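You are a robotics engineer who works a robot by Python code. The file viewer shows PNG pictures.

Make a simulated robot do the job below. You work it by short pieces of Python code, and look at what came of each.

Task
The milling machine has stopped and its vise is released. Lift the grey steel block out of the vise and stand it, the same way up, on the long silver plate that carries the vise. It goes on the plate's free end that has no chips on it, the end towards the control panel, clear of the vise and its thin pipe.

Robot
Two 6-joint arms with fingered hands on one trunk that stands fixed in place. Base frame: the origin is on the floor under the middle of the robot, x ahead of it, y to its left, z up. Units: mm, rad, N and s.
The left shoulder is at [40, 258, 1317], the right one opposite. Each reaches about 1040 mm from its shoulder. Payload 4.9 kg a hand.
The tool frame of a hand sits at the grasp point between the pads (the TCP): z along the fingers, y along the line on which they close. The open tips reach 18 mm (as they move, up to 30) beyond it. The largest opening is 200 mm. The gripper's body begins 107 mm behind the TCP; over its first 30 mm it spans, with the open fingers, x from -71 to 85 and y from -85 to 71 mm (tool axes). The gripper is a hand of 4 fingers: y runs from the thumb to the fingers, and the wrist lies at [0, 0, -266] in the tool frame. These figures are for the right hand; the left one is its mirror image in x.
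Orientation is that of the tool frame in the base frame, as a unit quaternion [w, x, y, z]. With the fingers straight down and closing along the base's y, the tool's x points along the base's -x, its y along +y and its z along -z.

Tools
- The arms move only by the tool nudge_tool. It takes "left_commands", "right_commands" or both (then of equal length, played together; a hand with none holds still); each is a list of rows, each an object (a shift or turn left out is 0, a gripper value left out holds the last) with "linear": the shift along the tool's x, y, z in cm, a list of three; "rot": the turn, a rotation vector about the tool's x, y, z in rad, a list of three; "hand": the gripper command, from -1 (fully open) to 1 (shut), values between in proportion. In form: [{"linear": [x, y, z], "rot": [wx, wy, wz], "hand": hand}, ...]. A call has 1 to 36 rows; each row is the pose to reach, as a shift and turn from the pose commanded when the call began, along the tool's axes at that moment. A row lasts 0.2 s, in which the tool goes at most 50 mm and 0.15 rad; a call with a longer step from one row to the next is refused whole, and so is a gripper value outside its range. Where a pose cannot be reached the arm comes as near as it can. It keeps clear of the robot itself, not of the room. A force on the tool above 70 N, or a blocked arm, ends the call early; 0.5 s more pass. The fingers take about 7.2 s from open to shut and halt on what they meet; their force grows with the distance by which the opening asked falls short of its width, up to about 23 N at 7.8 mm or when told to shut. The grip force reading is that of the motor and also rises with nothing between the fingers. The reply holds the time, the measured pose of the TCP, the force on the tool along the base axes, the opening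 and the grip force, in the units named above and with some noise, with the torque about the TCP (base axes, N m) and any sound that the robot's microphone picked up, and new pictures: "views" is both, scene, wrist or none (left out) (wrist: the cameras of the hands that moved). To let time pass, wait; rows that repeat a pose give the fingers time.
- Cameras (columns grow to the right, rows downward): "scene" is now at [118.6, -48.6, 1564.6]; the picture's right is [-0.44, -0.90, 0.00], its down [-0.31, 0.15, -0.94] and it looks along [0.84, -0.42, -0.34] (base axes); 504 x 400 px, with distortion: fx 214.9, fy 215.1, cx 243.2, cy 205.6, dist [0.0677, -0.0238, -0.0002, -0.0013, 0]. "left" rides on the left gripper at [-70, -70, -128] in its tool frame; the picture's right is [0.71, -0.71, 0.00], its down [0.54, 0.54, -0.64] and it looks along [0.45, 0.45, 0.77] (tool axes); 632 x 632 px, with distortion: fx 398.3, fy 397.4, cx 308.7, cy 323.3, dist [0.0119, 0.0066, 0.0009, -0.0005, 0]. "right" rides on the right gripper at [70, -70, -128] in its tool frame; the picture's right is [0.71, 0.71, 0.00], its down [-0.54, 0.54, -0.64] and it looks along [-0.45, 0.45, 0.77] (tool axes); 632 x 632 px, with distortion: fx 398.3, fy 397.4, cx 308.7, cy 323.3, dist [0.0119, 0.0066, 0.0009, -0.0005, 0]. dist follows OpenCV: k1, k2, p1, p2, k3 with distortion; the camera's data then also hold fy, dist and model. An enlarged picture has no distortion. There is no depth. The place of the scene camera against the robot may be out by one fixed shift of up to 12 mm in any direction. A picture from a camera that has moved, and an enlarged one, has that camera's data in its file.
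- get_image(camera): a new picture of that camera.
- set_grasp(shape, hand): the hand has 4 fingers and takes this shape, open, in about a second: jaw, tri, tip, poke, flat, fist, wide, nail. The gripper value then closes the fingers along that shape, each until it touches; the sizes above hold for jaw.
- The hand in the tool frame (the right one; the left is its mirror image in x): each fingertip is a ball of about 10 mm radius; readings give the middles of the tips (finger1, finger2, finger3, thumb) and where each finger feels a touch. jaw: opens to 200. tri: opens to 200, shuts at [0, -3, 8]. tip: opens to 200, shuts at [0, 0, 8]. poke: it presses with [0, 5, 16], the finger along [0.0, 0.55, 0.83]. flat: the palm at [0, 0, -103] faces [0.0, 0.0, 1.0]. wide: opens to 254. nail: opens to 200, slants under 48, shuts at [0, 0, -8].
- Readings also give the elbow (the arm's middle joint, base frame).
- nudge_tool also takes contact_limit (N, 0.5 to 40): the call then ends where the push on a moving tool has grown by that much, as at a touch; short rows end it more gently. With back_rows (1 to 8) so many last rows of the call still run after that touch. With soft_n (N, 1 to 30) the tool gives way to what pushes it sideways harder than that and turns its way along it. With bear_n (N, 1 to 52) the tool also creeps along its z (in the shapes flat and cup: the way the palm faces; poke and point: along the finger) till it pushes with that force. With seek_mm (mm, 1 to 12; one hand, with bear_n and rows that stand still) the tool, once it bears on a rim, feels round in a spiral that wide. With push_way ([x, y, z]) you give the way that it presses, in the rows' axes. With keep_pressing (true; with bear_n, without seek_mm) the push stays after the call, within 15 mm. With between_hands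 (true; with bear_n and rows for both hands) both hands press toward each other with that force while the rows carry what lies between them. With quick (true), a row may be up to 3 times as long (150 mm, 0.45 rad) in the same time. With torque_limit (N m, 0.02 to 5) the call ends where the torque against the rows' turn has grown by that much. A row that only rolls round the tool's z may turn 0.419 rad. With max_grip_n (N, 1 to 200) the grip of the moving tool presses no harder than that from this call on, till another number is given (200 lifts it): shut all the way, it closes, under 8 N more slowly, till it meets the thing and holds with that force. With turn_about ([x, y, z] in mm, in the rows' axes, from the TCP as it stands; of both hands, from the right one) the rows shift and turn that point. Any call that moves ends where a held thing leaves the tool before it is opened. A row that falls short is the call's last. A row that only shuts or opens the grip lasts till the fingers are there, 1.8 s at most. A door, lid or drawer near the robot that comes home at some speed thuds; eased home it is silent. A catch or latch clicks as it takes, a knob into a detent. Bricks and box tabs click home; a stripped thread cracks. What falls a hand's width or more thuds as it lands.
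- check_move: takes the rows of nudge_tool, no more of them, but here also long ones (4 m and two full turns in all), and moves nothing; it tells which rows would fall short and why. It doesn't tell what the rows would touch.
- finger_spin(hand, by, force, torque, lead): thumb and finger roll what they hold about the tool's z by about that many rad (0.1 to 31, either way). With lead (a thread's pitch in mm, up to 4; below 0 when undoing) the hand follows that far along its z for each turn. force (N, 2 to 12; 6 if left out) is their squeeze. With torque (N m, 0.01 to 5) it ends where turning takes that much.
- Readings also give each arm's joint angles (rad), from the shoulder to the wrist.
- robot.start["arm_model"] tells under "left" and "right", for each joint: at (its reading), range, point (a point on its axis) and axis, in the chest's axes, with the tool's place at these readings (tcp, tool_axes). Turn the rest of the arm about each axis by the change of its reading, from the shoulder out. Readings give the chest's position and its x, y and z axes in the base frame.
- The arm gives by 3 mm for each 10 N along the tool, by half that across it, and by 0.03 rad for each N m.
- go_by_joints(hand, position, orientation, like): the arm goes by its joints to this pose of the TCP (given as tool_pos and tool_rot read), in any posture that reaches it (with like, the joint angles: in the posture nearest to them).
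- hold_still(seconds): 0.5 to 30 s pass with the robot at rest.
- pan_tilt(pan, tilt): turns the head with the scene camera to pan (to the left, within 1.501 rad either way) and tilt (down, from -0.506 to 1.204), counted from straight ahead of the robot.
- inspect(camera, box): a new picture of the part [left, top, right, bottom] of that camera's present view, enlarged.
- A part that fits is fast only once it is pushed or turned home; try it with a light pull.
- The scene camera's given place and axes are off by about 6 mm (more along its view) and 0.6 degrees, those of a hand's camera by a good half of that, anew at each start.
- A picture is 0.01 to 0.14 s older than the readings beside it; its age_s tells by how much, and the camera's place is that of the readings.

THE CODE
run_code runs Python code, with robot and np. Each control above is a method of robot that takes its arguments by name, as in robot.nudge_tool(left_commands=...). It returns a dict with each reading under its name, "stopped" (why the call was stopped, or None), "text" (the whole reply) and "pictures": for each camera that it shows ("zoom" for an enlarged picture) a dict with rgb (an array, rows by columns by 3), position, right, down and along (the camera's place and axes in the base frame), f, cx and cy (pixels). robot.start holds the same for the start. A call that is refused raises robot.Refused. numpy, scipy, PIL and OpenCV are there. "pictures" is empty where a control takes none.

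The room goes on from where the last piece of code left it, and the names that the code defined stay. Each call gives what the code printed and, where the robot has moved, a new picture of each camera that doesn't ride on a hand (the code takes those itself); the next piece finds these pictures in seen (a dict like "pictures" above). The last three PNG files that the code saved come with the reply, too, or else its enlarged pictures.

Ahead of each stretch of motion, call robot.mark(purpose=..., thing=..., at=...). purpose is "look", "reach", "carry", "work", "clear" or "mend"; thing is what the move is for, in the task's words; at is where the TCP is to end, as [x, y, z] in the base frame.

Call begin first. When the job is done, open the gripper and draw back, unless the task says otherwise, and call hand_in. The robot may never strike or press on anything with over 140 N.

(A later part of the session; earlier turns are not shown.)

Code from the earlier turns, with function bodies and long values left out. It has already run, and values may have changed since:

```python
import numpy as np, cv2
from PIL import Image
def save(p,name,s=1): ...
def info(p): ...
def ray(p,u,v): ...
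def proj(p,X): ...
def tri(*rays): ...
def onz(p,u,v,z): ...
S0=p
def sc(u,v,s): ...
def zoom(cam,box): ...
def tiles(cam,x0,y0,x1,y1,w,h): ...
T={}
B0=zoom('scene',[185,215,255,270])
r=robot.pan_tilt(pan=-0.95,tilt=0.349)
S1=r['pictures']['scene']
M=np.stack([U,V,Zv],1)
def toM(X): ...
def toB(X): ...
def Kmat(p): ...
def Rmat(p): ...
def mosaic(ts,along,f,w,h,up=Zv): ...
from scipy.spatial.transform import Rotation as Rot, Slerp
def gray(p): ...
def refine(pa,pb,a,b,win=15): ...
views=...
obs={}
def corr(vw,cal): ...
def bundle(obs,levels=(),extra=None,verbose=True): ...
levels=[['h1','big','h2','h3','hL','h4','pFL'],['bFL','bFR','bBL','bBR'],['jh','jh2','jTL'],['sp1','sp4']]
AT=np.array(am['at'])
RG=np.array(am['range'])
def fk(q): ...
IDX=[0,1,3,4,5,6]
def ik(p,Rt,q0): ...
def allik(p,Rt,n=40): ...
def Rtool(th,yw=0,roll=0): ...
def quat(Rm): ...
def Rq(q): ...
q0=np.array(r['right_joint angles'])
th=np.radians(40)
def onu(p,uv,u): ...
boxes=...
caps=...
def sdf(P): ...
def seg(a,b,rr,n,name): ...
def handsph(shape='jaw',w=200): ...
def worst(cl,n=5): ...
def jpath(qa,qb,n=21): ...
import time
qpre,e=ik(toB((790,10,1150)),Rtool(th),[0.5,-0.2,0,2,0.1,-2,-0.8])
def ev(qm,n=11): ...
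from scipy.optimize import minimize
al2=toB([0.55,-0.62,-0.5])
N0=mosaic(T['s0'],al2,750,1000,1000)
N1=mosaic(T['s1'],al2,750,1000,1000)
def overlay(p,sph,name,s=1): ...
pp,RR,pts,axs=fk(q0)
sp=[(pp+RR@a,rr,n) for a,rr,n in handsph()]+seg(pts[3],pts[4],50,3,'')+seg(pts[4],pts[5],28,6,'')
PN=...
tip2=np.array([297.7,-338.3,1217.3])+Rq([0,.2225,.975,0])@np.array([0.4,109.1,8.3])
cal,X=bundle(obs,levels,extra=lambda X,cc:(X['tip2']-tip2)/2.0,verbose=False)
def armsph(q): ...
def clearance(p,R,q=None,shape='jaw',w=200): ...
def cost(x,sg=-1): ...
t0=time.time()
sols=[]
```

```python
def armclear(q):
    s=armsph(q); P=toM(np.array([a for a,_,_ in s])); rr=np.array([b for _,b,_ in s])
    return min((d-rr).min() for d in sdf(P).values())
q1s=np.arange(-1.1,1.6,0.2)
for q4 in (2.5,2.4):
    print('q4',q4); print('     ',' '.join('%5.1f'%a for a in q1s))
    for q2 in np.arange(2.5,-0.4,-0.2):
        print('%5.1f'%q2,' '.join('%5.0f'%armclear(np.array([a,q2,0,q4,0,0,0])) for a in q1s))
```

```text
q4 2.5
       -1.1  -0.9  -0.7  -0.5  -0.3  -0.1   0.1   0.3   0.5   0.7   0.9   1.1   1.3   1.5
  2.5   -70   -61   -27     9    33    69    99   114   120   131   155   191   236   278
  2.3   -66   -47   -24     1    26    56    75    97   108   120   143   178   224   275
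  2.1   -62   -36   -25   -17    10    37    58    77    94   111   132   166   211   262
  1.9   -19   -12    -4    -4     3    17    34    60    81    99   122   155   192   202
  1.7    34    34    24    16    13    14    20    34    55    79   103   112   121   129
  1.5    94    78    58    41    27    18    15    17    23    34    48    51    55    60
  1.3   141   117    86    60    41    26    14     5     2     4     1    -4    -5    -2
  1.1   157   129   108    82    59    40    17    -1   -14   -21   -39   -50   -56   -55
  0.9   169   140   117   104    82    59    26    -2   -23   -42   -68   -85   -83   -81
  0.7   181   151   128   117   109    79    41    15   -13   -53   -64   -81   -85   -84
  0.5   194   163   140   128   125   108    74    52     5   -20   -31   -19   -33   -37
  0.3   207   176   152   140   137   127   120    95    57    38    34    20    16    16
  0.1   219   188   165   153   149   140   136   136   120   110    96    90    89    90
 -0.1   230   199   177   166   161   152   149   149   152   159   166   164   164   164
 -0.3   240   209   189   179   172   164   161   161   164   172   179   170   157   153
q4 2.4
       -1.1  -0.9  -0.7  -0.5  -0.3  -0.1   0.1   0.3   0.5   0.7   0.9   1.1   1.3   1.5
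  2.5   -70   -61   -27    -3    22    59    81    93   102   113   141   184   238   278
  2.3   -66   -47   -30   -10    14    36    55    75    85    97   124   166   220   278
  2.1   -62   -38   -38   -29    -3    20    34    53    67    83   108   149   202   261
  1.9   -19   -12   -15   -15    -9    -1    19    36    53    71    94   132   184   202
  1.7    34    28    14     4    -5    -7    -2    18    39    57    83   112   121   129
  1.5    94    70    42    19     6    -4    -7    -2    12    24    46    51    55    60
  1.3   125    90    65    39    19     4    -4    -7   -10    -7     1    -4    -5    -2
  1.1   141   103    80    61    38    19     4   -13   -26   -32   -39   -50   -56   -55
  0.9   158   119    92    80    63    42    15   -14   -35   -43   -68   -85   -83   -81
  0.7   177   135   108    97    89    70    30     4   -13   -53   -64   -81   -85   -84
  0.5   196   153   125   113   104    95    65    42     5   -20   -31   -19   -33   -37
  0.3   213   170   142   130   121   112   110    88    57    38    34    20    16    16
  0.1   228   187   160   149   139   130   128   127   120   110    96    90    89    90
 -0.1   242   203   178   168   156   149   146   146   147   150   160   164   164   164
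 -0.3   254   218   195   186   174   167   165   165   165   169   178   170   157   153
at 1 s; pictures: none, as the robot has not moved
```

```python
C={v:corr(views[v],cal) for v in views}
print('mode knob extents',[onu(C['n1'],uv,u) for uv,u in[((396,388),474),((418,368),450),((447,402),450)]],'vise knob',onu(C['n0'],(488,500),452),'panel edge',[onu(C['n1'],uv,474) for uv in[(335,100),(352,440),(400,818)]])
boxes.pop('knobs')
boxes['buttons']=([461,-680,1050],[480,-352,1200])
for i,(v_,z_) in enumerate([(-372,1360),(-372,1262),(-370,1083),(-485,1360),(-485,1262),(-600,1360),(-600,1262)]): boxes['knob%d'%i]=([447,v_-17,z_-18],[480,v_+17,z_+18])
def cost(x):
    qm=np.array([x[0],x[1],0,2.495,x[2],x[3],x[4]])
    dev,sink,L,ang,Q,F=ev(qm,16)
    cl=min(min(v[0] for v in clearance(f[0],f[1],q).values()) for f,q in list(zip(F,Q))[2:9])
    pen=np.maximum(RG[:,0]+0.2-qm,0)[IDX].sum()+max(0,0.55+qm[5])+max(0,0.0-qm[1])+max(0,qm[1]-0.95)
    return L+100*ang+10*max(0,dev-140)+10*max(0,sink-20)+25*max(0,35-cl)+3000*pen
x0=[-0.7,0.9,-1.5,-0.55,0.9]
s=minimize(cost,x0,method='Nelder-Mead',options=dict(maxfev=600,initial_simplex=np.vstack([x0,np.array(x0)-0.2*np.eye(5)])))
x=s.x; qm=np.array([x[0],x[1],0,2.495,x[2],x[3],x[4]]); dev,sink,w_,P=jpath(q0,qm,41)
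print(round(s.fun),qm.round(3).tolist(),round(dev),round(sink),np.round(ev(qm)[2:4],1),w_,P[::8].round().tolist(),'axes',(M.T@fk(qm)[1]).T.round(2).tolist()); print(fk(qm)[2])
cur=r
def rows_from(poses,base,hand=None):
    p0,R0=base; out=[]
    for i,(p_,R_) in enumerate(poses):
        row={'linear':(R0.T@(p_-p0)/10).tolist(),'rot':Rot.from_matrix(R0.T@R_).as_rotvec().tolist()}
        if hand is not None and hand[i] is not None: row['hand']=float(hand[i])
        out.append(row)
    return out
def meas(r): return np.array(r['right_tool_pos'],float),Rq(r['right_tool_rot'])
c=robot.check_move(right_commands=rows_from([fk(q0+(qm-q0)*t)[:2] for t in np.linspace(0,1,25)[1:]],meas(cur)))
print(c['text']); print(c.keys())
```

```text
mode knob extents [array([ 474. , -360.5, 1360. ]), array([ 450. , -359.8, 1380.8]), array([ 450. , -385.2, 1348.6])] vise knob [ 452.  -364.3 1264.1] panel edge [array([ 474. , -332. , 1534.8]), array([ 474. , -319.3, 1335.8]), array([ 474. , -328. ,  932.6])]
1586 [-0.743, 0.95, 0.0, 2.495, -1.466, -0.55, 1.638] 126 17 [705.8   3.8] [('knob0', (13.6, 'fore2', 12)), ('knob1', (15.2, 'fore2', 17)), ('knob3', (23.8, 'fore1', 11))] [[408.0, -191.0, 1217.0], [440.0, -84.0, 1151.0], [442.0, 18.0, 1125.0], [454.0, 76.0, 1137.0], [492.0, 63.0, 1152.0], [529.0, -26.0, 1143.0]] axes [[-0.4, 0.65, -0.64], [-0.57, 0.37, 0.73], [0.72, 0.66, 0.23]]
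[[  40.2 -181.6 1316. ]
 [  40.2 -258.  1316. ]
 [  -3.9 -349.1 1268. ]
 [ -82.5 -561.5 1133.9]
 [  25.6 -495.  1099.4]
 [ 230.5 -319.3 1081.8]
 [ 281.1 -301.7 1094.4]]
every row is in reach
right fingertips at the last pose, as now bent (base frame): [[471.0, -150.0, 1075.0], [441.0, -170.0, 1225.0], [493.0, -315.0, 1215.0], [524.0, -295.0, 1065.0]]
dict_keys(['stopped', 'text', 'every row is in reach', 'right fingertips at the last pose, as now bent (base frame)', 'pictures'])
at 1 s; pictures: scene
```

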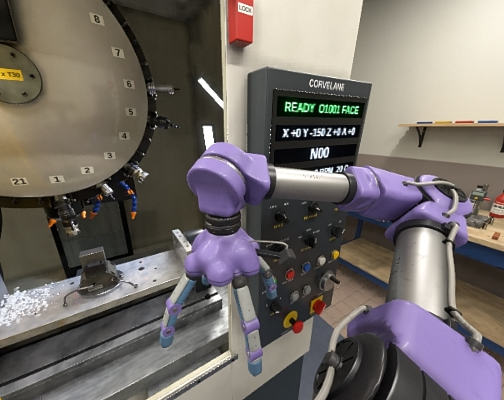

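```python
def lerp_pose(A,B,t):
    return A[0]+(B[0]-A[0])*t, A[1]@Rot.from_rotvec(t*Rot.from_matrix(A[1].T@B[1]).as_rotvec()).as_matrix()
G=(toB((940,57,1133)),Rtool(th)); PRE=fk(qpre)[:2]
print('direct:',robot.check_move(right_commands=rows_from([lerp_pose(meas(cur),PRE,t) for t in np.linspace(0,1,13)[1:]]+[G],meas(cur)))['text'])
path=[fk(q0+(qm-q0)*t)[:2] for t in np.linspace(0,1,19)[1:]]+[fk(qm+(qpre-qm)*t)[:2] for t in np.linspace(0,1,15)[1:]]+[G]
print('via:',robot.check_move(right_commands=rows_from(path,meas(cur)))['text'])
for q4 in (2.50,2.52,2.54,2.58):
    qq=qm.copy(); qq[3]=q4
    print(q4,robot.check_move(right_commands=rows_from(path[:18]+[fk(qq)[:2]],meas(cur)))['text'].split('right fingertips')[0])
```

```text
direct: right hand would fall short: row 3, 4, 5, 6, 7, 8, 9, 10, 11, 12, 13 (row 3: joint 2 at its end (1 is at the shoulder); short by 19.0 mm and 0.035 rad; another posture of the arm reaches the last pose)
right fingertips at the last pose, as now bent (base frame): [[826.0, -298.0, 1045.0], [934.0, -226.0, 1129.0], [954.0, -354.0, 1212.0], [846.0, -427.0, 1129.0]]
via: every row is in reach
right fingertips at the last pose, as now bent (base frame): [[826.0, -298.0, 1045.0], [934.0, -226.0, 1129.0], [954.0, -354.0, 1212.0], [846.0, -427.0, 1129.0]]
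2.5 every row is in reach

2.52 every row is in reach

2.54 right hand would fall short: row 19 (row 19: joint 3 at its end (1 is at the shoulder); short by 17.0 mm and 0.017 rad; no clear posture reaches the last pose from here; it does with the tool turned by [0.035, -0.209, 0.157] rad about the base axes)

2.58 right hand would fall short: row 19 (row 19: joint 3 at its end (1 is at the shoulder); short by 43.0 mm and 0.07 rad; no clear posture reaches the last pose from here; it does with the tool turned by [0.035, -0.209, 0.157] rad about the base axes)
at 1 s; pictures: scene
```

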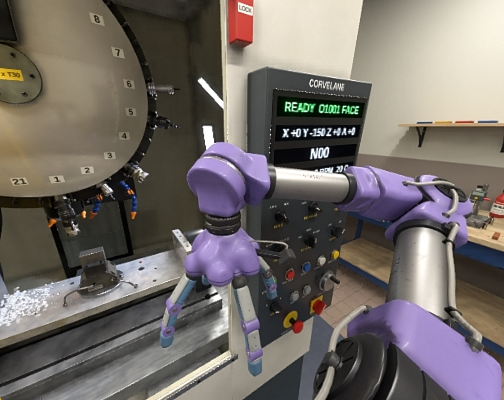

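```python
pm_,Rm_=fk(qm)[:2]
robot.mark(purpose="reach",thing="grey steel block",at=pm_.tolist())
cur=robot.go_by_joints(hand='right',position=pm_.tolist(),orientation=quat(Rm_),like=qm.tolist())
def show(r):
    print('\n'.join(l for l in r['text'].split('\n') if not l.startswith(('left_','chest axes','head pan'))))
    print('stopped',r['stopped'],'TCP m',toM(r['right_tool_pos']),'fk err',fk(np.array(r['right_joint angles']))[0]-r['right_tool_pos'])
show(cur)
save(robot.get_image(camera='right')['pictures']['right'],'a.png')
```

```text
Traceback (most recent call last):
  File "code18", line 4, in <module>
    cur=robot.go_by_joints(hand='right',position=pm_.tolist(),orientation=quat(Rm_),like=qm.tolist())
Refused: it found no way there; nothing moved
at 1 s; pictures: scene
```

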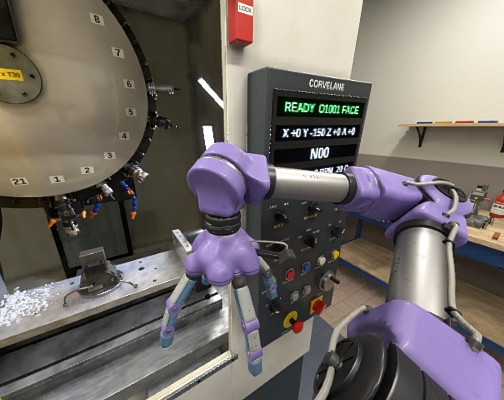

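```python
from scipy.interpolate import PchipInterpolator, CubicSpline
qs=AT.copy()
V1=(toB((740,-30,1155)),Rtool(th)); qv1,e=ik(*V1,qpre); print(qv1.round(2).tolist(),e)
tk=np.array([0,0.26,0.5,0.75,1])
def mk(x):
    K=np.array([qs,[0.03,1.37,0,2.503,x[0],x[1],x[2]],[x[3],x[4],0,x[5],x[6],0.0,x[7]],[x[8],x[9],0,x[10],x[11],x[12],x[13]],qv1])
    return PchipInterpolator(tk,K)
def cost2(x,rep=False):
    Q=mk(x)(np.linspace(0,1,21)); F=[fk(q) for q in Q]; P=np.array([f[0] for f in F])
    L=np.linalg.norm(np.diff(P,axis=0),axis=1).sum(); acc=np.linalg.norm(np.diff(P,2,axis=0),axis=1)
    ang=sum(Rot.from_matrix(F[i][1].T@F[i+1][1]).magnitude() for i in range(20))
    cl=np.array([min(v[0] for v in clearance(f[0],f[1]).values()) for f in F[2::2]]); ca=np.array([armclear(q) for q in Q[7::2]])
    pen=np.maximum(RG[:,0]+0.25-Q,0)[:,IDX].sum()+np.maximum(Q[:,3]-2.504,0).sum()+max(0,x[4]-0.85)
    J=np.abs(np.diff(Q,axis=0)).sum()
    if rep: print('L',L,'ang',ang,'hand',cl,'arm',ca); print(toM(P)[::2].round().tolist()); print(Q[::2].round(2).tolist())
    return L+130*ang+15*J+0.03*(acc**2).sum()+10*np.maximum(55-cl,0).sum()+10*np.maximum(np.array([30,55,60,60,60,60,60])-ca,0).sum()+3000*pen
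x0=np.array([-1.8,1.2,1.9,-0.55,0.7,2.48,-1.7,1.3,-0.2,0.2,2.35,-0.8,-1.1,0.3])
t0=time.time(); s=minimize(cost2,x0,method='Powell',options=dict(maxfev=2500,xtol=0.02,ftol=1e-3)); print(s.fun,time.time()-t0); cost2(s.x,True); xs_=s.x
```

```text
[0.49, -0.08, 0.0, 2.1, 0.36, -2.16, -0.64] 6.359307654631369e-13
1470.3875461388525 32.11848187446594
L 627.0434314643729 ang 3.9058547997612134 hand [ 89.4  92.3  89.7  71.2  79.4 102.1 123.6 134.1 134.  128. ] arm [ 39.3  55.3  79.1 112.1 136.4 144.9 160.3]
[[408.0, -192.0, 1217.0], [472.0, -70.0, 1177.0], [485.0, 35.0, 1188.0], [483.0, 84.0, 1211.0], [519.0, 75.0, 1204.0], [604.0, 21.0, 1163.0], [676.0, -29.0, 1152.0], [711.0, -37.0, 1148.0], [719.0, -28.0, 1151.0], [728.0, -21.0, 1145.0], [740.0, -30.0, 1155.0]]
[[0.51, 1.81, 0.0, 2.47, -1.76, 2.13, 2.16], [0.32, 1.66, 0.0, 2.49, -1.76, 1.48, 2.15], [0.14, 1.49, 0.0, 2.5, -1.76, 0.94, 2.1], [-0.05, 1.28, 0.0, 2.49, -1.68, 0.55, 1.92], [-0.25, 1.04, 0.0, 2.39, -1.05, 0.29, 1.01], [-0.36, 0.77, 0.0, 2.32, -0.45, 0.0, 0.15], [-0.26, 0.41, 0.0, 2.32, -0.19, -0.44, -0.32], [-0.06, 0.08, 0.0, 2.32, -0.01, -0.95, -0.64], [0.12, -0.03, 0.0, 2.31, 0.14, -1.39, -0.69], [0.3, -0.07, 0.0, 2.23, 0.27, -1.79, -0.68], [0.49, -0.08, 0.0, 2.1, 0.36, -2.16, -0.64]]
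at 1 s; pictures: none, as the robot has not moved
```

```python
V1=(toB((785,20,1150)),Rtool(th)); qv1,e=ik(*V1,qpre); print(qv1.round(2).tolist())
s=minimize(cost2,xs_,method='Powell',options=dict(maxfev=1500,xtol=0.02,ftol=1e-3)); cost2(s.x,True); xs_=s.x
sp_=mk(xs_)
tt=np.linspace(0,1,401); QQ=sp_(tt); FF=[fk(q) for q in QQ]
print('min arm clear',min(armclear(q) for q in QQ[::4]))
dl=np.array([max(np.linalg.norm(FF[i+1][0]-FF[i][0])/30,Rot.from_matrix(FF[i][1].T@FF[i+1][1]).magnitude()/0.10,np.abs(QQ[i+1]-QQ[i]).max()/0.14) for i in range(400)])
S_=np.concatenate([[0],np.cumsum(dl)]); tsplit=0.27; Ss=np.interp(tsplit,tt,S_); print(S_[-1],Ss)
def ease(n,a=0.15):
    v=np.minimum(1,np.minimum(np.arange(n)+0.7,n-np.arange(n)-0.3)/(a*n)); return np.cumsum(v)/v.sum()
t1=np.interp(ease(24)*Ss,S_,tt); t2=np.interp(Ss+ease(36,0.08)*(S_[-1]-Ss),S_,tt)
def biased(t,b):
    q=sp_(t); p_,R_=fk(q)[:2]
    return p_+np.array([0,-b,0])*np.exp(-((q[1]-1.57)/0.16)**2),R_
B0_=fk(qs)[:2]
tchk=list(t1[1::2])+list(t2[:10])+list(t2[11::2])
for b in(-3,-2,-1,0,1,2,3):
    print(b,robot.check_move(right_commands=rows_from([biased(t,b) for t in tchk]+[G],B0_))['text'].split('right fingertips')[0].strip())
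for b in(-1,0,1):
    print('fine',b,robot.check_move(right_commands=rows_from([biased(t,b) for t in list(t1)+list(t2[2::3])],B0_))['text'].split('right fingertips')[0].strip())
for q2 in (1.45,1.5,1.55,1.6,1.65,1.7): print(q2,round(fk(np.array([0.2,q2,0,2.5,0,0,0]))[2][5][1],2),end='; ')
```

```text
[0.59, -0.16, 0.0, 1.9, 0.19, -2.0, -0.71]
L 661.1240043704714 ang 3.7123795416471315 hand [ 90.6  92.3  90.4  75.7  80.9  92.4 108.9 122.5 113.3 101.8] arm [ 40.6  55.5  75.3  88.9 106.5 125.9 158.6]
[[408.0, -192.0, 1217.0], [470.0, -70.0, 1176.0], [483.0, 34.0, 1185.0], [482.0, 83.0, 1207.0], [512.0, 77.0, 1201.0], [588.0, 30.0, 1174.0], [652.0, -7.0, 1165.0], [684.0, -2.0, 1162.0], [713.0, -1.0, 1168.0], [759.0, 6.0, 1143.0], [785.0, 20.0, 1150.0]]
[[0.51, 1.81, 0.0, 2.47, -1.76, 2.13, 2.16], [0.32, 1.65, 0.0, 2.49, -1.76, 1.49, 2.15], [0.14, 1.48, 0.0, 2.5, -1.76, 0.96, 2.11], [-0.05, 1.29, 0.0, 2.49, -1.69, 0.56, 1.95], [-0.25, 1.07, 0.0, 2.41, -1.15, 0.28, 1.15], [-0.36, 0.85, 0.0, 2.35, -0.55, 0.0, 0.34], [-0.29, 0.62, 0.0, 2.35, -0.09, -0.35, -0.18], [-0.13, 0.39, 0.0, 2.35, 0.28, -0.74, -0.57], [0.05, 0.19, 0.0, 2.32, 0.34, -1.14, -0.67], [0.29, 0.0, 0.0, 2.15, 0.31, -1.56, -0.7], [0.59, -0.16, 0.0, 1.9, 0.19, -2.0, -0.71]]
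min arm clear 19.50333756643579
42.99459772107301 13.755285402134852
-3 right hand would fall short: row 15, 16, 17, 28, 29, 30, 31, 32, 33, 34, 35, 36 (row 15: joint 3 at its end (1 is at the shoulder); short by 4.0 mm and 0.07 rad; another posture of the arm reaches the last pose)
-2 right hand would fall short: row 15, 16, 17, 28, 29, 30, 31, 32, 33, 34, 35, 36 (row 15: joint 3 at its end (1 is at the shoulder); short by 4.0 mm and 0.07 rad; another posture of the arm reaches the last pose)
-1 every row is in reach
0 every row is in reach
1 every row is in reach
2 every row is in reach
3 right hand would fall short: row 8, 9, 10, 11, 12, 13, 14, 15, 16, 17, 18, 19, 20, 21, 22, 23, 24, 25, 26, 27, 28, 29, 30, 31, 32, 33, 34, 35, 36 (row 8: joint 3 at its end (1 is at the shoulder); short by 25.0 mm and 0.14 rad; another posture of the arm reaches the last pose)
fine -1 every row is in reach
fine 0 every row is in reach
fine 1 every row is in reach
1.45 -331.58; 1.5 -331.93; 1.55 -332.1; 1.6 -332.08; 1.65 -331.87; 1.7 -331.48;
at 1 s; pictures: scene
```

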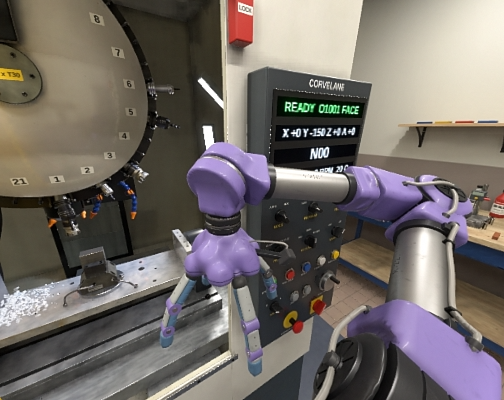

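```python
robot.mark(purpose="reach",thing="grey steel block",at=V1[0].tolist())
poses=[biased(t,0.5) for t in t1]
cur=robot.nudge_tool(right_commands=rows_from(poses,B0_))
CMD=poses[-1]
show(cur); print('plan',sp_(t1[-1]).round(3).tolist(),toM(CMD[0]),'clear',armclear(np.array(cur['right_joint angles'])))
print('rot err',np.round(Rot.from_matrix(CMD[1].T@meas(cur)[1]).as_rotvec(),4).tolist())
```

```text
Traceback (most recent call last):
  File "code21", line 6, in <module>
    show(cur); print('plan',sp_(t1[-1]).round(3).tolist(),toM(CMD[0]),'clear',armclear(np.array(cur['right_joint angles'])))
    ^^^^
NameError: name 'show' is not defined
at 7 s; pictures: scene
```

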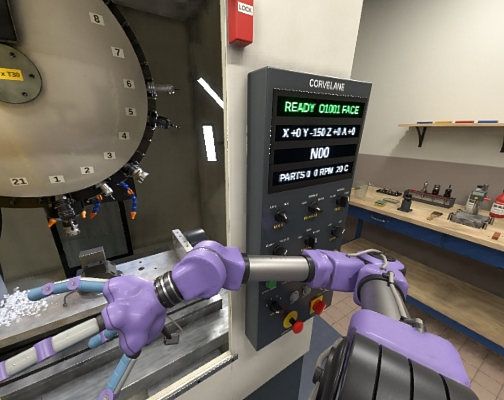

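```python
def show(r):
    print('\n'.join(l for l in r['text'].split('\n') if not l.startswith(('left_','chest axes','head pan'))))
    print('stopped',r['stopped'],'TCP m',toM(r['right_tool_pos']),'fk err',fk(np.array(r['right_joint angles']))[0]-r['right_tool_pos'])
show(cur); qn=np.array(cur['right_joint angles']); print('plan',sp_(t1[-1]).round(3).tolist(),toM(CMD[0]),'clear',armclear(qn))
print('rot err',np.round(Rot.from_matrix(CMD[1].T@meas(cur)[1]).as_rotvec(),4).tolist())
poses2=[biased(t,0.5) for t in t2]
print(robot.check_move(right_commands=rows_from(poses2,CMD))['text'])
```

```text
t: 6.6
right_tool_pos: [471.8, -124.7, 1203.6]
right_tool_rot: [0.354, -0.087, 0.826, 0.43]
right_wrist_force: [0.2, 0.4, -0.2]
right_moment: [0.01, 0.01, 0.0]
right_grip_width: 200.0
right_grasp_force: 0.1
right_shape: jaw
right_fingertips: [[109.2, -0.5, 8.4], [0.4, 109.1, 8.3], [-109.0, -0.6, 9.0], [0.0, -110.4, 7.6]]
right_joint angles: [0.021, 1.325, 0.0, 2.501, -1.775, 0.7, 2.053]
right_elbow: [74.3, -622.3, 1224.3]
right joints allow a turn about the tool's z of: [0.873, -5.061]
chest position: [0.8, 1.1, 1317.6]
stopped None TCP m [ 482.4   73.7 1203.6] fk err [ 1.4 -0.1 -0.5]
plan [0.012, 1.351, 0.0, 2.502, -1.757, 0.665, 2.059] [ 483.6   74.1 1203.3] clear 22.249873201157293
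rot err [-0.0, 0.0035, 0.0025]
every row is in reach
right fingertips at the last pose, as now bent (base frame): [[669.0, -269.0, 1062.0], [777.0, -197.0, 1146.0], [797.0, -325.0, 1229.0], [689.0, -398.0, 1146.0]]
at 7 s; pictures: scene
```

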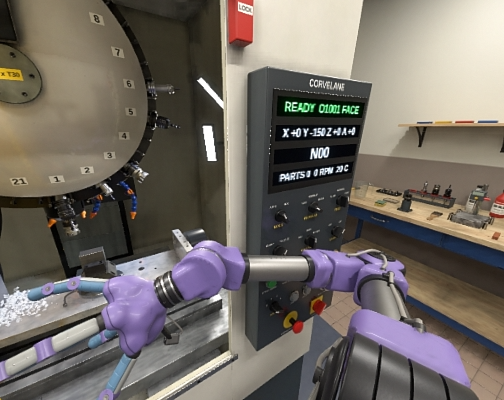

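```python
WA=robot.get_image(camera='right')['pictures']['right']; save(WA,'a.png')
robot.mark(purpose="reach",thing="grey steel block",at=V1[0].tolist())
cur=robot.nudge_tool(right_commands=rows_from(poses2,CMD))
CMD=poses2[-1]
show(cur); print('plan',qv1.round(3).tolist(),toM(CMD[0]))
print('rot err',np.round(Rot.from_matrix(CMD[1].T@meas(cur)[1]).as_rotvec(),4).tolist())
W1=robot.get_image(camera='right')['pictures']['right']; save(W1,'b.png',1.5)
```

```text
t: 14.1
right_tool_pos: [728.4, -294.3, 1151.1]
right_tool_rot: [0.412, 0.185, 0.888, -0.087]
right_wrist_force: [-0.2, -0.6, 0.5]
right_moment: [0.0, -0.01, -0.02]
right_grip_width: 200.0
right_grasp_force: 0.1
right_shape: jaw
right_fingertips: [[109.2, -0.5, 8.4], [0.4, 109.1, 8.3], [-109.0, -0.6, 9.0], [0.0, -110.4, 7.6]]
right_joint angles: [0.586, -0.164, 0.0, 1.894, 0.188, -1.997, -0.71]
right_elbow: [271.2, -197.1, 1032.0]
right joints allow a turn about the tool's z of: [3.665, -2.269]
chest position: [1.0, 1.2, 1317.6]
stopped None TCP m [ 785.3   20.4 1151.1] fk err [-0.4 -0.2 -2.6]
plan [0.586, -0.162, 0.0, 1.897, 0.191, -1.996, -0.712] [ 785.   20. 1150.]
rot err [0.0027, 0.0034, -0.0005]
at 14 s; pictures: scene, a.png, b.png
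```

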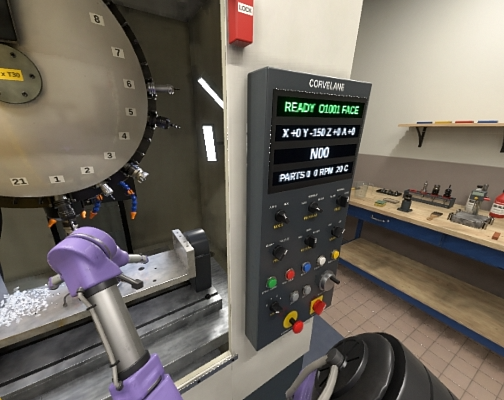

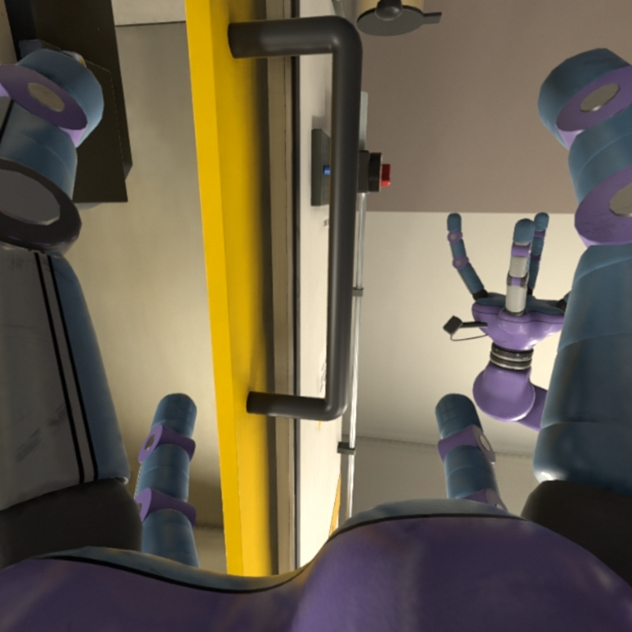

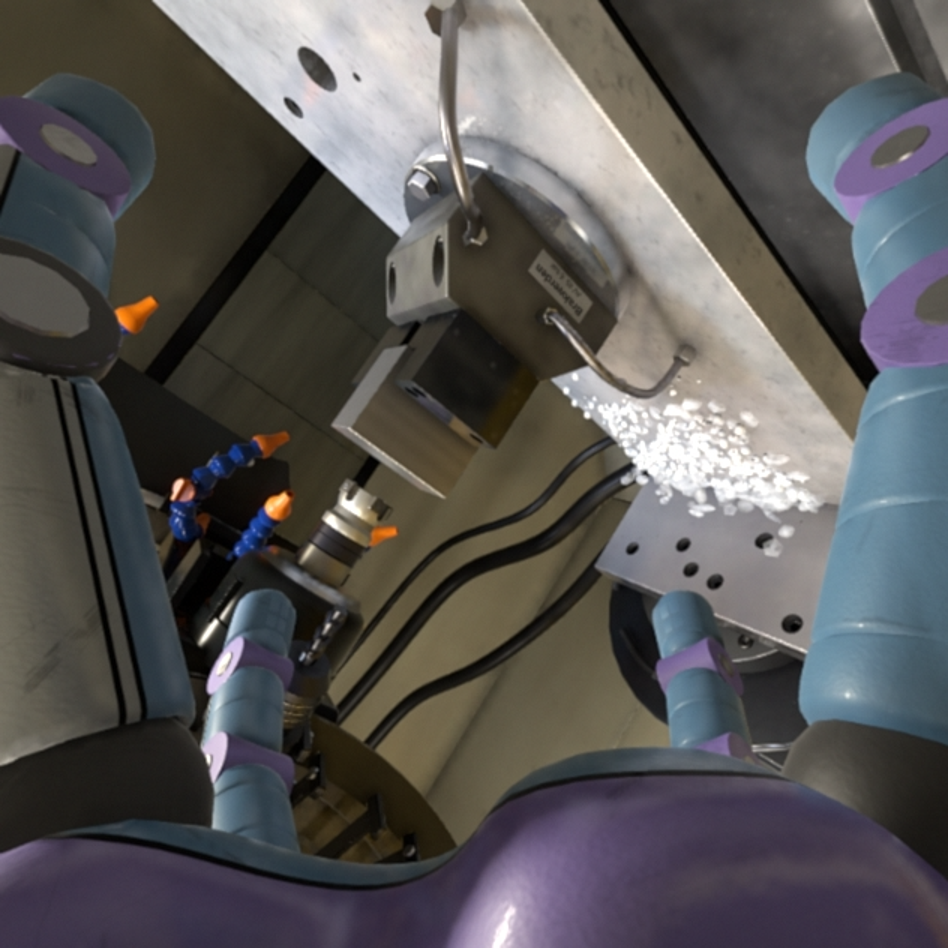

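```python
T['w1']=tiles('right',0,0,632,632,160,160)
MW1=mosaic(T['w1'],toB([0.92,0.3,-0.2]),950,1100,1100); save(MW1,'a.png')
MW1b=mosaic(T['w1'],toB([945,57,1105])-W1['position'],2200,1100,900); save(MW1b,'b.png')
views['w1']=(MW1,'right',W1); views['w1b']=(MW1b,'right',W1); views['W1']=(W1,'right',W1)
R1=cur
print(toM(W1['position']))
for v in('w1','w1b'):
    c_=corr(views[v],cal); print(v,{k:proj(c_,X[k])[0].round().tolist() for k in('bFL','bFR','bBL','bBR','jh','jh2','jTL','jBL','lab','nutL','nutR','big','h1','h4','em1','col1','nzR','nzM','nzL')})
```

```text
[ 643.   -48.9 1180.3]
w1 {'bFL': [421.0, 464.0], 'bFR': [612.0, 472.0], 'bBL': [462.0, 454.0], 'bBR': [633.0, 460.0], 'jh': [428.0, 565.0], 'jh2': [545.0, 575.0], 'jTL': [394.0, 568.0], 'jBL': [393.0, 699.0], 'lab': [454.0, 840.0], 'nutL': [222.0, 872.0], 'nutR': [825.0, 1049.0], 'big': [925.0, 870.0], 'h1': [925.0, 806.0], 'h4': [877.0, 896.0], 'em1': [453.0, 194.0], 'col1': [449.0, 53.0], 'nzR': [941.0, 455.0], 'nzM': [678.0, 400.0], 'nzL': [467.0, 389.0]}
w1b {'bFL': [300.0, 189.0], 'bFR': [742.0, 209.0], 'bBL': [394.0, 166.0], 'bBR': [791.0, 181.0], 'jh': [315.0, 424.0], 'jh2': [585.0, 448.0], 'jTL': [237.0, 430.0], 'jBL': [233.0, 731.0], 'lab': [374.0, 1053.0], 'nutL': [-155.0, 1120.0], 'nutR': [1224.0, 1539.0], 'big': [1463.0, 1136.0], 'h1': [1464.0, 988.0], 'h4': [1350.0, 1193.0], 'em1': [376.0, -443.0], 'col1': [367.0, -778.0], 'nzR': [1515.0, 171.0], 'nzM': [897.0, 42.0], 'nzL': [406.0, 15.0]}
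at 14 s; pictures: a.png, b.png
```

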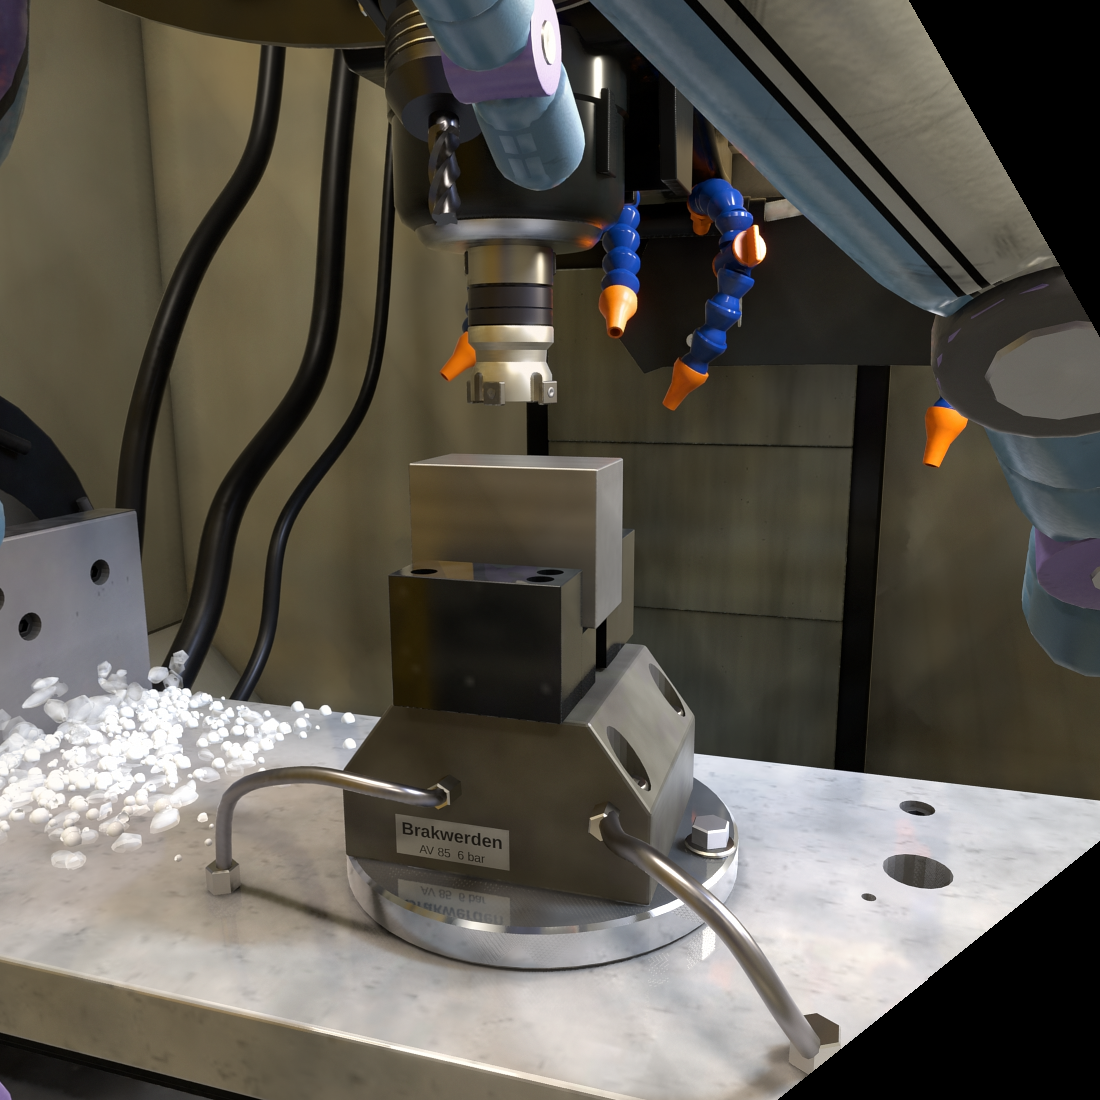

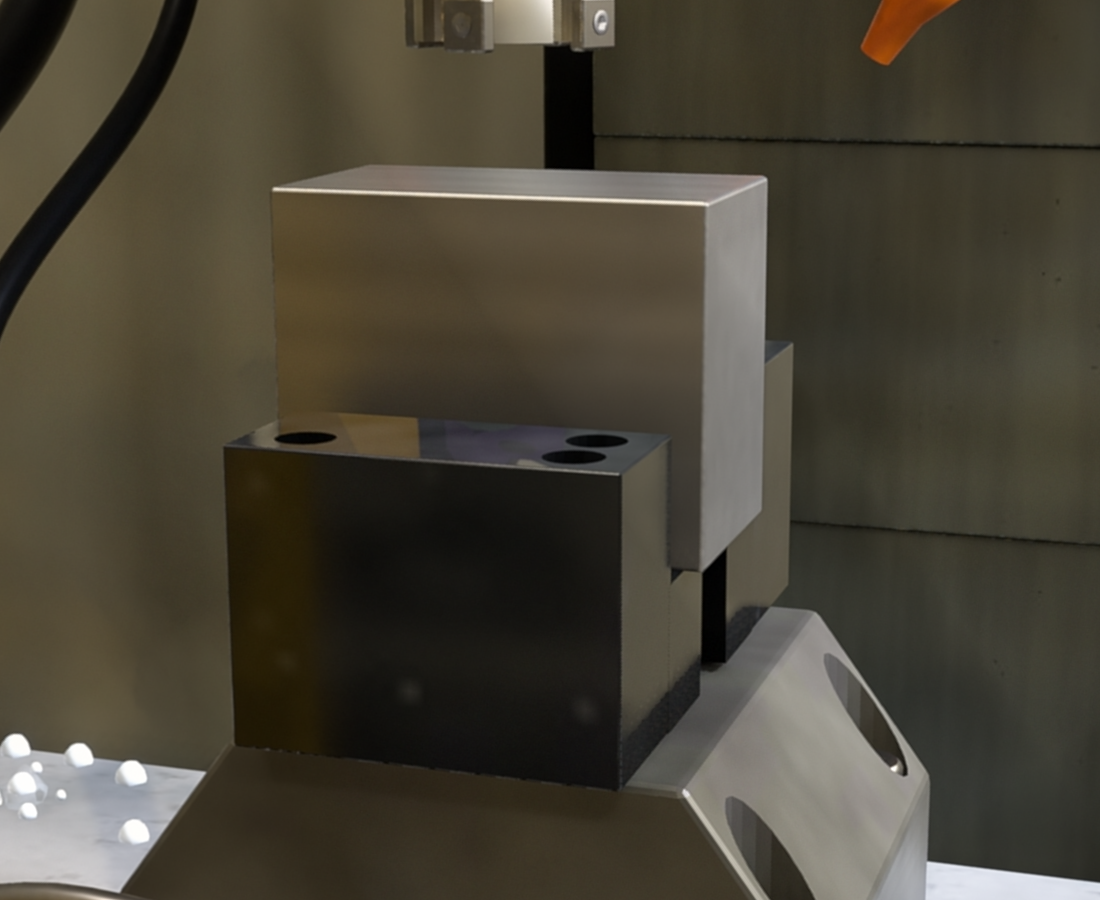

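```python
for k,uv in {'bFL':(272.5,189),'bFR':(706,205),'bBL':(371,165),'bBR':(767,177),'jh':(305.5,438),'jh2':(574,456.5),'jTL':(224,447),'jBL':(234,745)}.items(): obs[k]['w1b']=uv
for k,uv in {'lab':(452,842.5),'nutL':(223,878),'big':(917.5,871),'h1':(917,808),'h4':(868.5,897),'nzR':(933,462),'nzM':(670,406),'nzL':(447,376),'em1':(445,200)}.items(): obs[k]['w1']=uv
views['B0']=(B0,'scene',S0)
for k,uv in {'bFL':(475,322),'bFR':(759,316),'bBL':(484,255),'bBR':(758,248),'jh':(540,491),'jh2':(708,486)}.items(): obs[k]['B0']=sc(*uv,2.5)
obs['fm']['w1']=(492,393); obs['fm'].pop('w1')
cal,X=bundle(obs,levels,extra=lambda X,cc:(X['tip2']-tip2)/3.0)
C={v:corr(views[v],cal) for v in views}
def onv(p,uv,v):
    o,d=ray(p,*uv); o,d=toM(o),toM(d); return o+d*(v-o[1])/d[1]
bm={k:toM(X[k]) for k in('bFL','bFR','bBL','bBR')}
print('centre',np.mean(list(bm.values()),0),'bottom',onu(C['w1b'],(700,572),bm['bFR'][0]),onu(C['w1b'],(762,510),bm['bBR'][0]))
zt=np.mean([v[2] for v in bm.values()]); zp=X['h1'][2]
a=toM(onz(C['s0'],43,835,zp)); b=toM(onz(C['s0'],800,778,zp)); print('plate edge',a,b,np.arctan2(a[0]-b[0],a[1]-b[1]))
a=toM(onz(C['w1'],0,958,zp)); b=toM(onz(C['w1'],700,1090,zp)); print('plate edge',a,b,np.arctan2(a[0]-b[0],a[1]-b[1]))
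print('BR',toM(onz(C['s0'],737,633,zp)))
```

```text
scene [ 0.5  6.7 -4.1] [-0.13, 0.43, -0.26]
right [-0.8 -3.1 -4.3] [-0.2, -0.39, 0.11]
l1 [ 923.1   85.9 1405.9] [0.0, 0.0]
l2 [ 921.5   12.  1426.2] [0.1, 0.1]
l3 [ 925.1  -52.4 1466. ] [0.0, 0.0]
l4 [ 924.8 -101.6 1524.2] [0.0, 0.0]
l21 [ 921.   162.4 1408.1] [0.0, 0.0]
em1 [ 960.3   87.7 1233.5] [0.2, 0.1, 0.1]
col1 [ 975.2   94.9 1283.8] [0.1, 0.1]
fm [1080.2  118.4 1163. ] [0.1, 0.1]
t2 [ 968.2  -37.4 1312.3] [0.0, 0.0]
t3 [ 962.6 -129.4 1364.4] [0.2, 0.2]
nzR [1260.3  -98.  1117.3] [0.3, 0.6, 0.6]
nzM [1276.5   66.6 1148.4] [0.3, 0.2, 0.4]
nzL [1200.8  194.8 1169.3] [0.2, 1.4, 0.6]
valve [1243.4 -105.5 1257.4] [0.1, 0.1]
bFL [ 927.6   88.5 1144.9] [0.5, 0.5, 0.2, 0.3]
bFR [ 925.9   23.4 1145. ] [0.8, 2.8, 0.5, 1.3]
bBL [ 963.2   88.7 1145. ] [0.2, 0.5, 0.4, 1.4]
bBR [ 962.    23.8 1145.2] [0.5, 0.4, 0.2, 0.6]
h1 [1030.9  -85.5  997.6] [0.1, 0.3, 0.2]
big [978.4 -83.  997.7] [0.3, 0.4, 0.3]
h2 [ 950.2 -132.5  997.6] [0.1, 0.1]
h3 [ 871.1 -114.9  997.6] [0.3, 0.2, 0.3]
hL [1017.4  144.4  997.6] [0.2, 0.2]
h4 [955.7 -66.2 997.6] [0.3, 0.2, 0.2]
sp1 [1022.2 -251.3 1100.2] [0.1, 0.1]
sp4 [ 881.4 -252.5 1100.2] [0.1, 0.1]
lab [ 903.5   65.7 1023.3] [0.2, 0.2, 0.6, 0.4]
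nutL [ 893.1  148.5 1002.1] [0.2, 0.4, 0.8, 0.6]
nutR [ 862.4  -52.5 1007.3] [0.1, 0.1]
jh [ 903.7   73.  1114.2] [0.4, 0.5, 0.8, 0.1, 0.2]
jh2 [ 903.1   34.6 1114.5] [1.1, 1.0, 0.3, 0.9]
screw [ 390.3 -164.1 1403.6] [0.1, 0.1]
dip [ 399.7  -95.7 1277.2] [0.1, 0.1]
bolt [ 828.2 -305.5  868.4] [0.1, 0.1]
pFL [836.7 310.6 997.5] [0.2, 0.3]
pFLb [835.7 311.6 971.9] [1.0, 1.0]
jTL [ 895.5   81.  1114.1] [0.9, 1.3, 0.4]
jBL [ 897.4   82.2 1071.4] [0.5, 1.5, 0.2]
railR [ 544.3 -294.1  860.6] [0.3, 0.4, 0.6]
railL [539.8 310.7 850.4] [0.1, 0.2]
panTL [ 481.8 -324.1 1659.4] [0.0, 0.0]
panTLb [ 544.2 -320.3 1658.7] [0.0, 0.0]
MODEtxt [ 479.5 -375.4 1326.9] [0.1, 0.1]
modeknob [ 451.  -370.3 1363.2] [0.0, 0.0]
PROG [ 473.9 -481.  1331.8] [0.1, 0.1]
red [ 467.1 -418.8 1173.8] [0.3, 0.3]
estop [ 448.6 -456.   978.3] [0.0, 0.0]
axisknob [ 450.3 -367.  1081.1] [0.0, 0.0]
Xtxt [ 475.7 -373.6 1545.9] [0.1, 0.1]
coolknob [ 453.5 -490.2 1261.4] [0.1, 0.1]
railscr [ 540.3 -277.   858.2] [0.1, 0.1]
jog [ 468.1 -448.5 1082.3] [0.2, 0.2]
tip2 [ 412.1  -77.7 1208.5] [0.8, 0.8]
centre [ 944.7   56.1 1145. ] bottom [ 925.9   23.9 1093.7] [ 962.    23.9 1093.9]
plate edge [837.1 310.9 997.6] [ 844.3 -237.2  997.6] -0.01318952395885865
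plate edge [838.6 190.1 997.6] [850.2 -24.8 997.6] -0.05369561265356751
BR [1061.6 -236.7  997.6]
at 14 s; pictures: none, as the robot has not moved
```

```python
robot.mark(purpose="reach",thing="grey steel block",at=toB((939,56,1136)).tolist())
cur=robot.set_grasp(shape='tip',hand='right')
show(cur)
W2=robot.get_image(camera='right')['pictures']['right']
pp,RR=meas(cur)
overlay(corr((W2,'right',W2),cal),[(pp+RR@np.array(t),10,'') for t in cur['right_fingertips']],'a.png',1.5)
save(zoom('scene',[20,190,220,340]),'b.png',2)
```

```text
t: 15.0
right_tool_pos: [728.3, -294.4, 1151.3]
right_tool_rot: [0.414, 0.185, 0.887, -0.086]
right_wrist_force: [0.1, 0.3, 0.1]
right_moment: [0.01, 0.0, 0.0]
right_grip_width: 200.0
right_grasp_force: 0.1
right_shape: tip
right_fingertips: [[142.6, 0.3, -10.9], [0.4, 109.1, 8.3], [-141.3, -0.2, -10.0], [0.0, -110.4, 7.6]]
right_joint angles: [0.586, -0.164, 0.0, 1.895, 0.187, -1.995, -0.712]
right_elbow: [270.0, -193.1, 1029.8]
chest position: [0.9, 1.1, 1317.6]
stopped None TCP m [ 785.3   20.3 1151.3] fk err [-0.2 -0.2 -2.1]
at 15 s; pictures: scene, a.png, b.png
```

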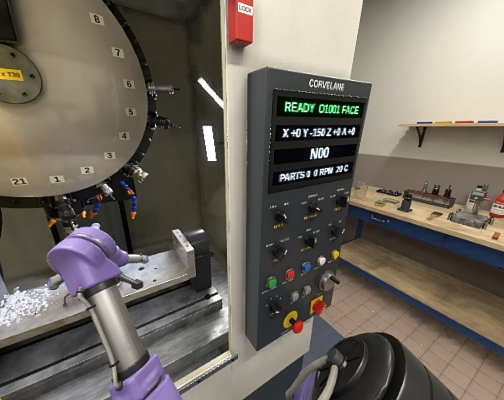

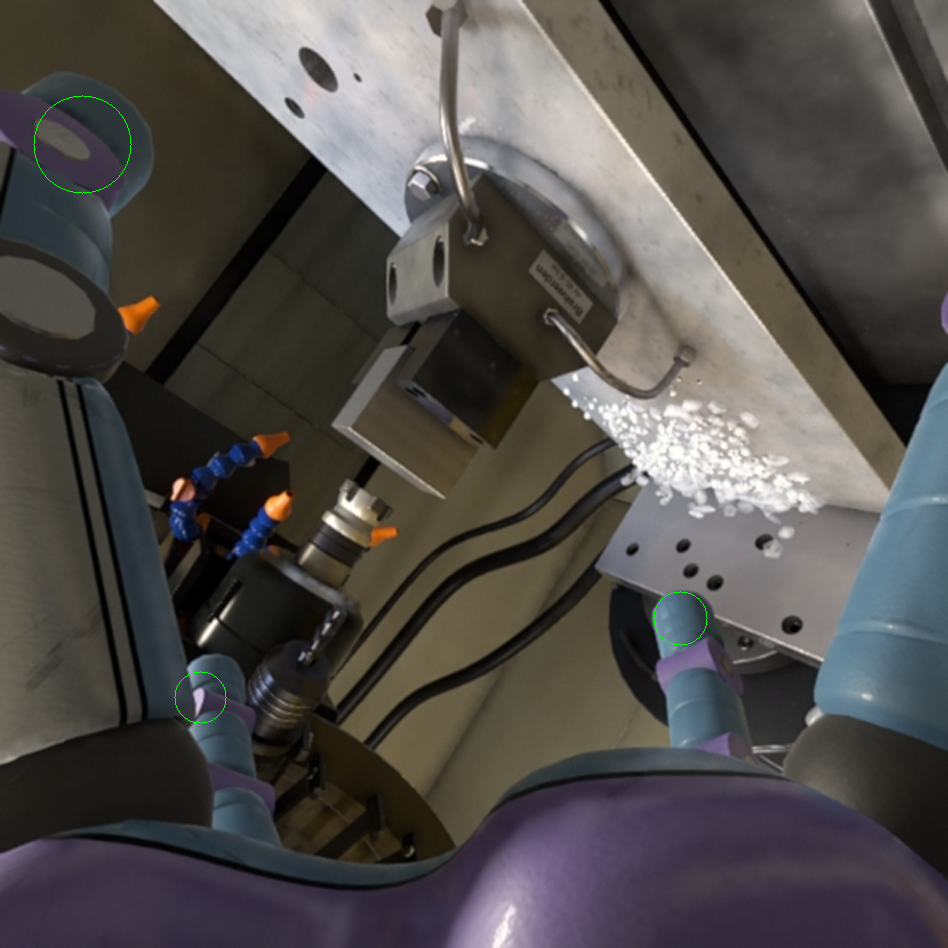

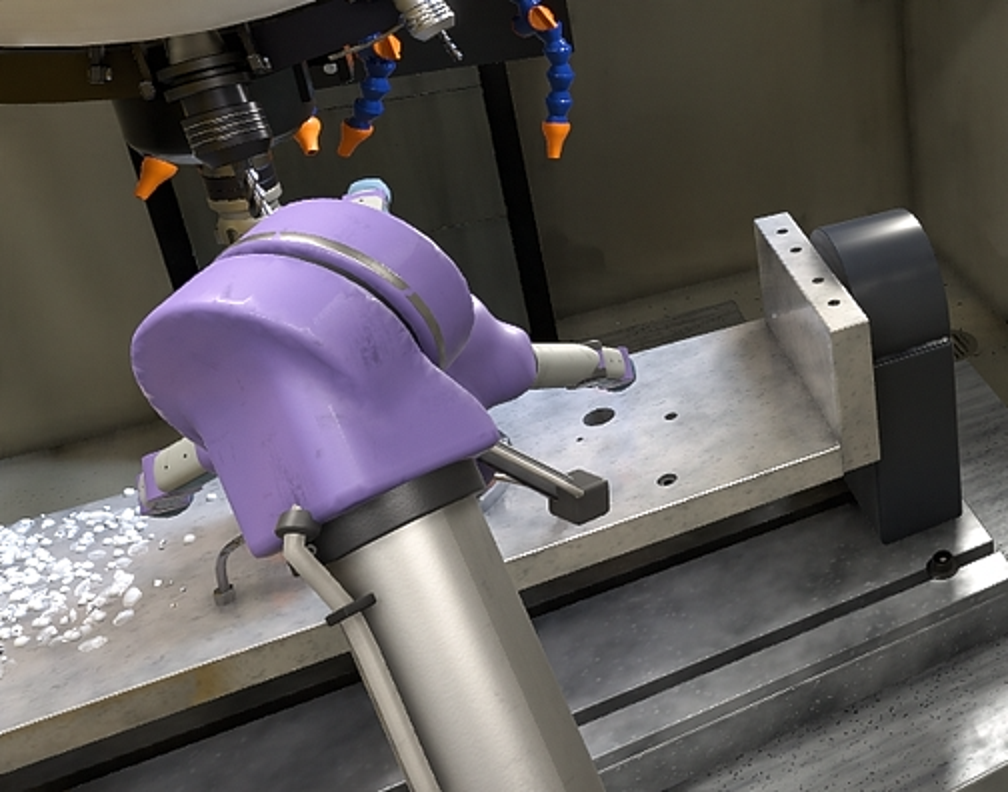

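```python
rr_=robot.get_image(camera='right'); W2=rr_['pictures']['right']; print(rr_.get('right_fingertips'))
T['w2']=tiles('right',60,330,330,600,140,140)
MW2=mosaic(T['w2'],toB([970,70,1285])-W2['position'],1500,900,900); views['w2']=(MW2,'right',W2)
caps.update({'em1':([958,87,1232],[967,91,1262],6),'col1':([974,94,1282],[985,100,1325],22),'t2':([967,-37,1313],[972,-30,1330],4),'col2':([975,-25,1340],[985,-7,1375],15),'t3':([968,-126,1382],[990,-79,1430],24),'fm':([1100,120,1180],[1100,120,1300],28),
 'spindle':([1100,120,1300],[1100,120,1400],62),'pipeR':([890,15,1040],[864,-52,1012],10),'pipeL':([885,66,1040],[892,148,1030],8)})
boxes.update({'plate':([837,-262,972],[1064,336,999]),'sideR':([837,-264,972],[1064,-237,1100]),'sideL':([837,310,972],[1064,336,1100]),'vise':([895,0,1000],[1005,112,1048]),'vise2':([895,20,1000],[1005,92,1072]),'jawF':([895,28,1072],[926,83,1115]),'jawB':([964,28,1072],[997,83,1115])})
sp=[]
for k in('em1','col1','t2','col2'): a,b,r_=caps[k]; sp+=seg(toB(a),toB(b),r_,3,k)
pp,RR=meas(cur); sp+=[(pp+RR@a,r_,n) for a,r_,n in handsph('tip') if n=='f3']
overlay(corr(views['w2'],cal),sp,'a.png'); overlay(C['s0'],sp[:12],'b.png')
Rg=Rtool(th)
def tcp(g,R=None):
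    R=Rg if R is None else R
    return toB(g)-R@np.array([0,0,8.]),R
qq=np.array(cur['right_joint angles'])
for nm,g,w_ in [('pre',(905,46,1138),105),('grasp',(945,56,1131),105),('lift',(945,56,1161),65),('lift r',(945,46,1163),65),('side',(935,0,1163),65),('side2',(925,-37,1150),65),('side3',(910,-100,1110),65),('over',(903,-140,1065),65),('place',(903,-140,1035),65),('open',(903,-140,1035),100),('back',(800,-125,1110),100),('back2',(720,-100,1140),100)]:
    P_=tcp(g); qq,e=ik(*P_,qq); print(nm,qq.round(2).tolist(),[(k,v[0],v[1]) for k,v in worst([clearance(*P_,qq,'tip',w_)],5)])
```

```text
None
pre [0.81, -0.05, 0.0, 1.47, 0.17, -1.75, -0.72] [('col1', 16.1, 'f3'), ('head', 18.0, 'f3'), ('jawF', 24.3, 'f2'), ('em1', 26.2, 'f3'), ('plate', 49.4, 'f1')]
grasp [0.89, -0.03, 0.0, 1.28, 0.14, -1.63, -0.73] [('head', -17.0, 'f3'), ('col1', 9.3, 'f3'), ('em1', 15.7, 'f3'), ('plate', 24.4, 'f1'), ('vbase', 29.8, 'f1')]
lift [0.94, -0.03, 0.0, 1.28, 0.16, -1.68, -0.72] [('head', -22.0, 'f3'), ('col1', 3.9, 'f3'), ('em1', 25.6, 'f3'), ('spindle', 29.7, 'f3'), ('pipeL', 38.7, 'f1')]
lift r [0.93, -0.01, 0.0, 1.3, 0.19, -1.7, -0.73] [('head', -22.0, 'f3'), ('col1', 14.1, 'f3'), ('em1', 34.9, 'f3'), ('spindle', 36.1, 'f3'), ('jawF', 41.9, 'f2')]
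side [0.87, 0.07, 0.0, 1.43, 0.3, -1.77, -0.73] [('head', -12.0, 'f3'), ('t2', 26.2, 'f3'), ('col2', 27.2, 'f3'), ('jawF', 38.8, 'f2'), ('jawB', 46.1, 'f2')]
side2 [0.79, 0.14, 0.0, 1.52, 0.39, -1.79, -0.72] [('head', -2.0, 'f3'), ('t2', 18.6, 'f3'), ('jawF', 31.6, 'f2'), ('col2', 35.8, 'f3'), ('pipeR', 44.8, 'f1')]
side3 [0.64, 0.3, 0.0, 1.64, 0.53, -1.76, -0.7] [('head', 16.9, 'f3'), ('plate', 30.0, 'f1'), ('wallR', 30.2, 'fore1'), ('panel', 39.9, 'elbow'), ('pipeR', 60.1, 'f1')]
over [0.52, 0.42, 0.0, 1.68, 0.59, -1.65, -0.69] [('wallR', 5.8, 'fore1'), ('panel', 14.6, 'fore1'), ('sideR', 15.7, 'th'), ('knob2', 30.9, 'elbow'), ('plate', 34.0, 'f1')]
place [0.48, 0.41, 0.0, 1.66, 0.54, -1.58, -0.71] [('wallR', 13.7, 'fore1'), ('sideR', 14.7, 'th'), ('panel', 16.2, 'fore1'), ('plate', 26.0, 'f2'), ('pipeR', 33.4, 'f2')]
open [0.48, 0.41, 0.0, 1.66, 0.54, -1.58, -0.71] [('sideR', 6.0, 'th'), ('wallR', 13.7, 'fore1'), ('panel', 16.2, 'fore1'), ('pipeR', 25.7, 'f2'), ('plate', 26.0, 'f2')]
back [0.4, 0.42, 0.0, 2.03, 0.73, -1.99, -0.46] [('panel', 28.3, 'fore1'), ('wallR', 47.9, 'fore2'), ('knob2', 49.1, 'fore1'), ('buttons', 53.7, 'fore1'), ('sideR', 54.6, 'th')]
back2 [0.37, 0.26, 0.0, 2.26, 0.76, -2.3, -0.37] [('wallR', 62.0, 'cam'), ('panel', 89.8, 'fore1'), ('knob2', 107.4, 'elbow'), ('buttons', 111.3, 'elbow'), ('sideR', 135.7, 'th')]
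at 15 s; pictures: a.png, b.png
```

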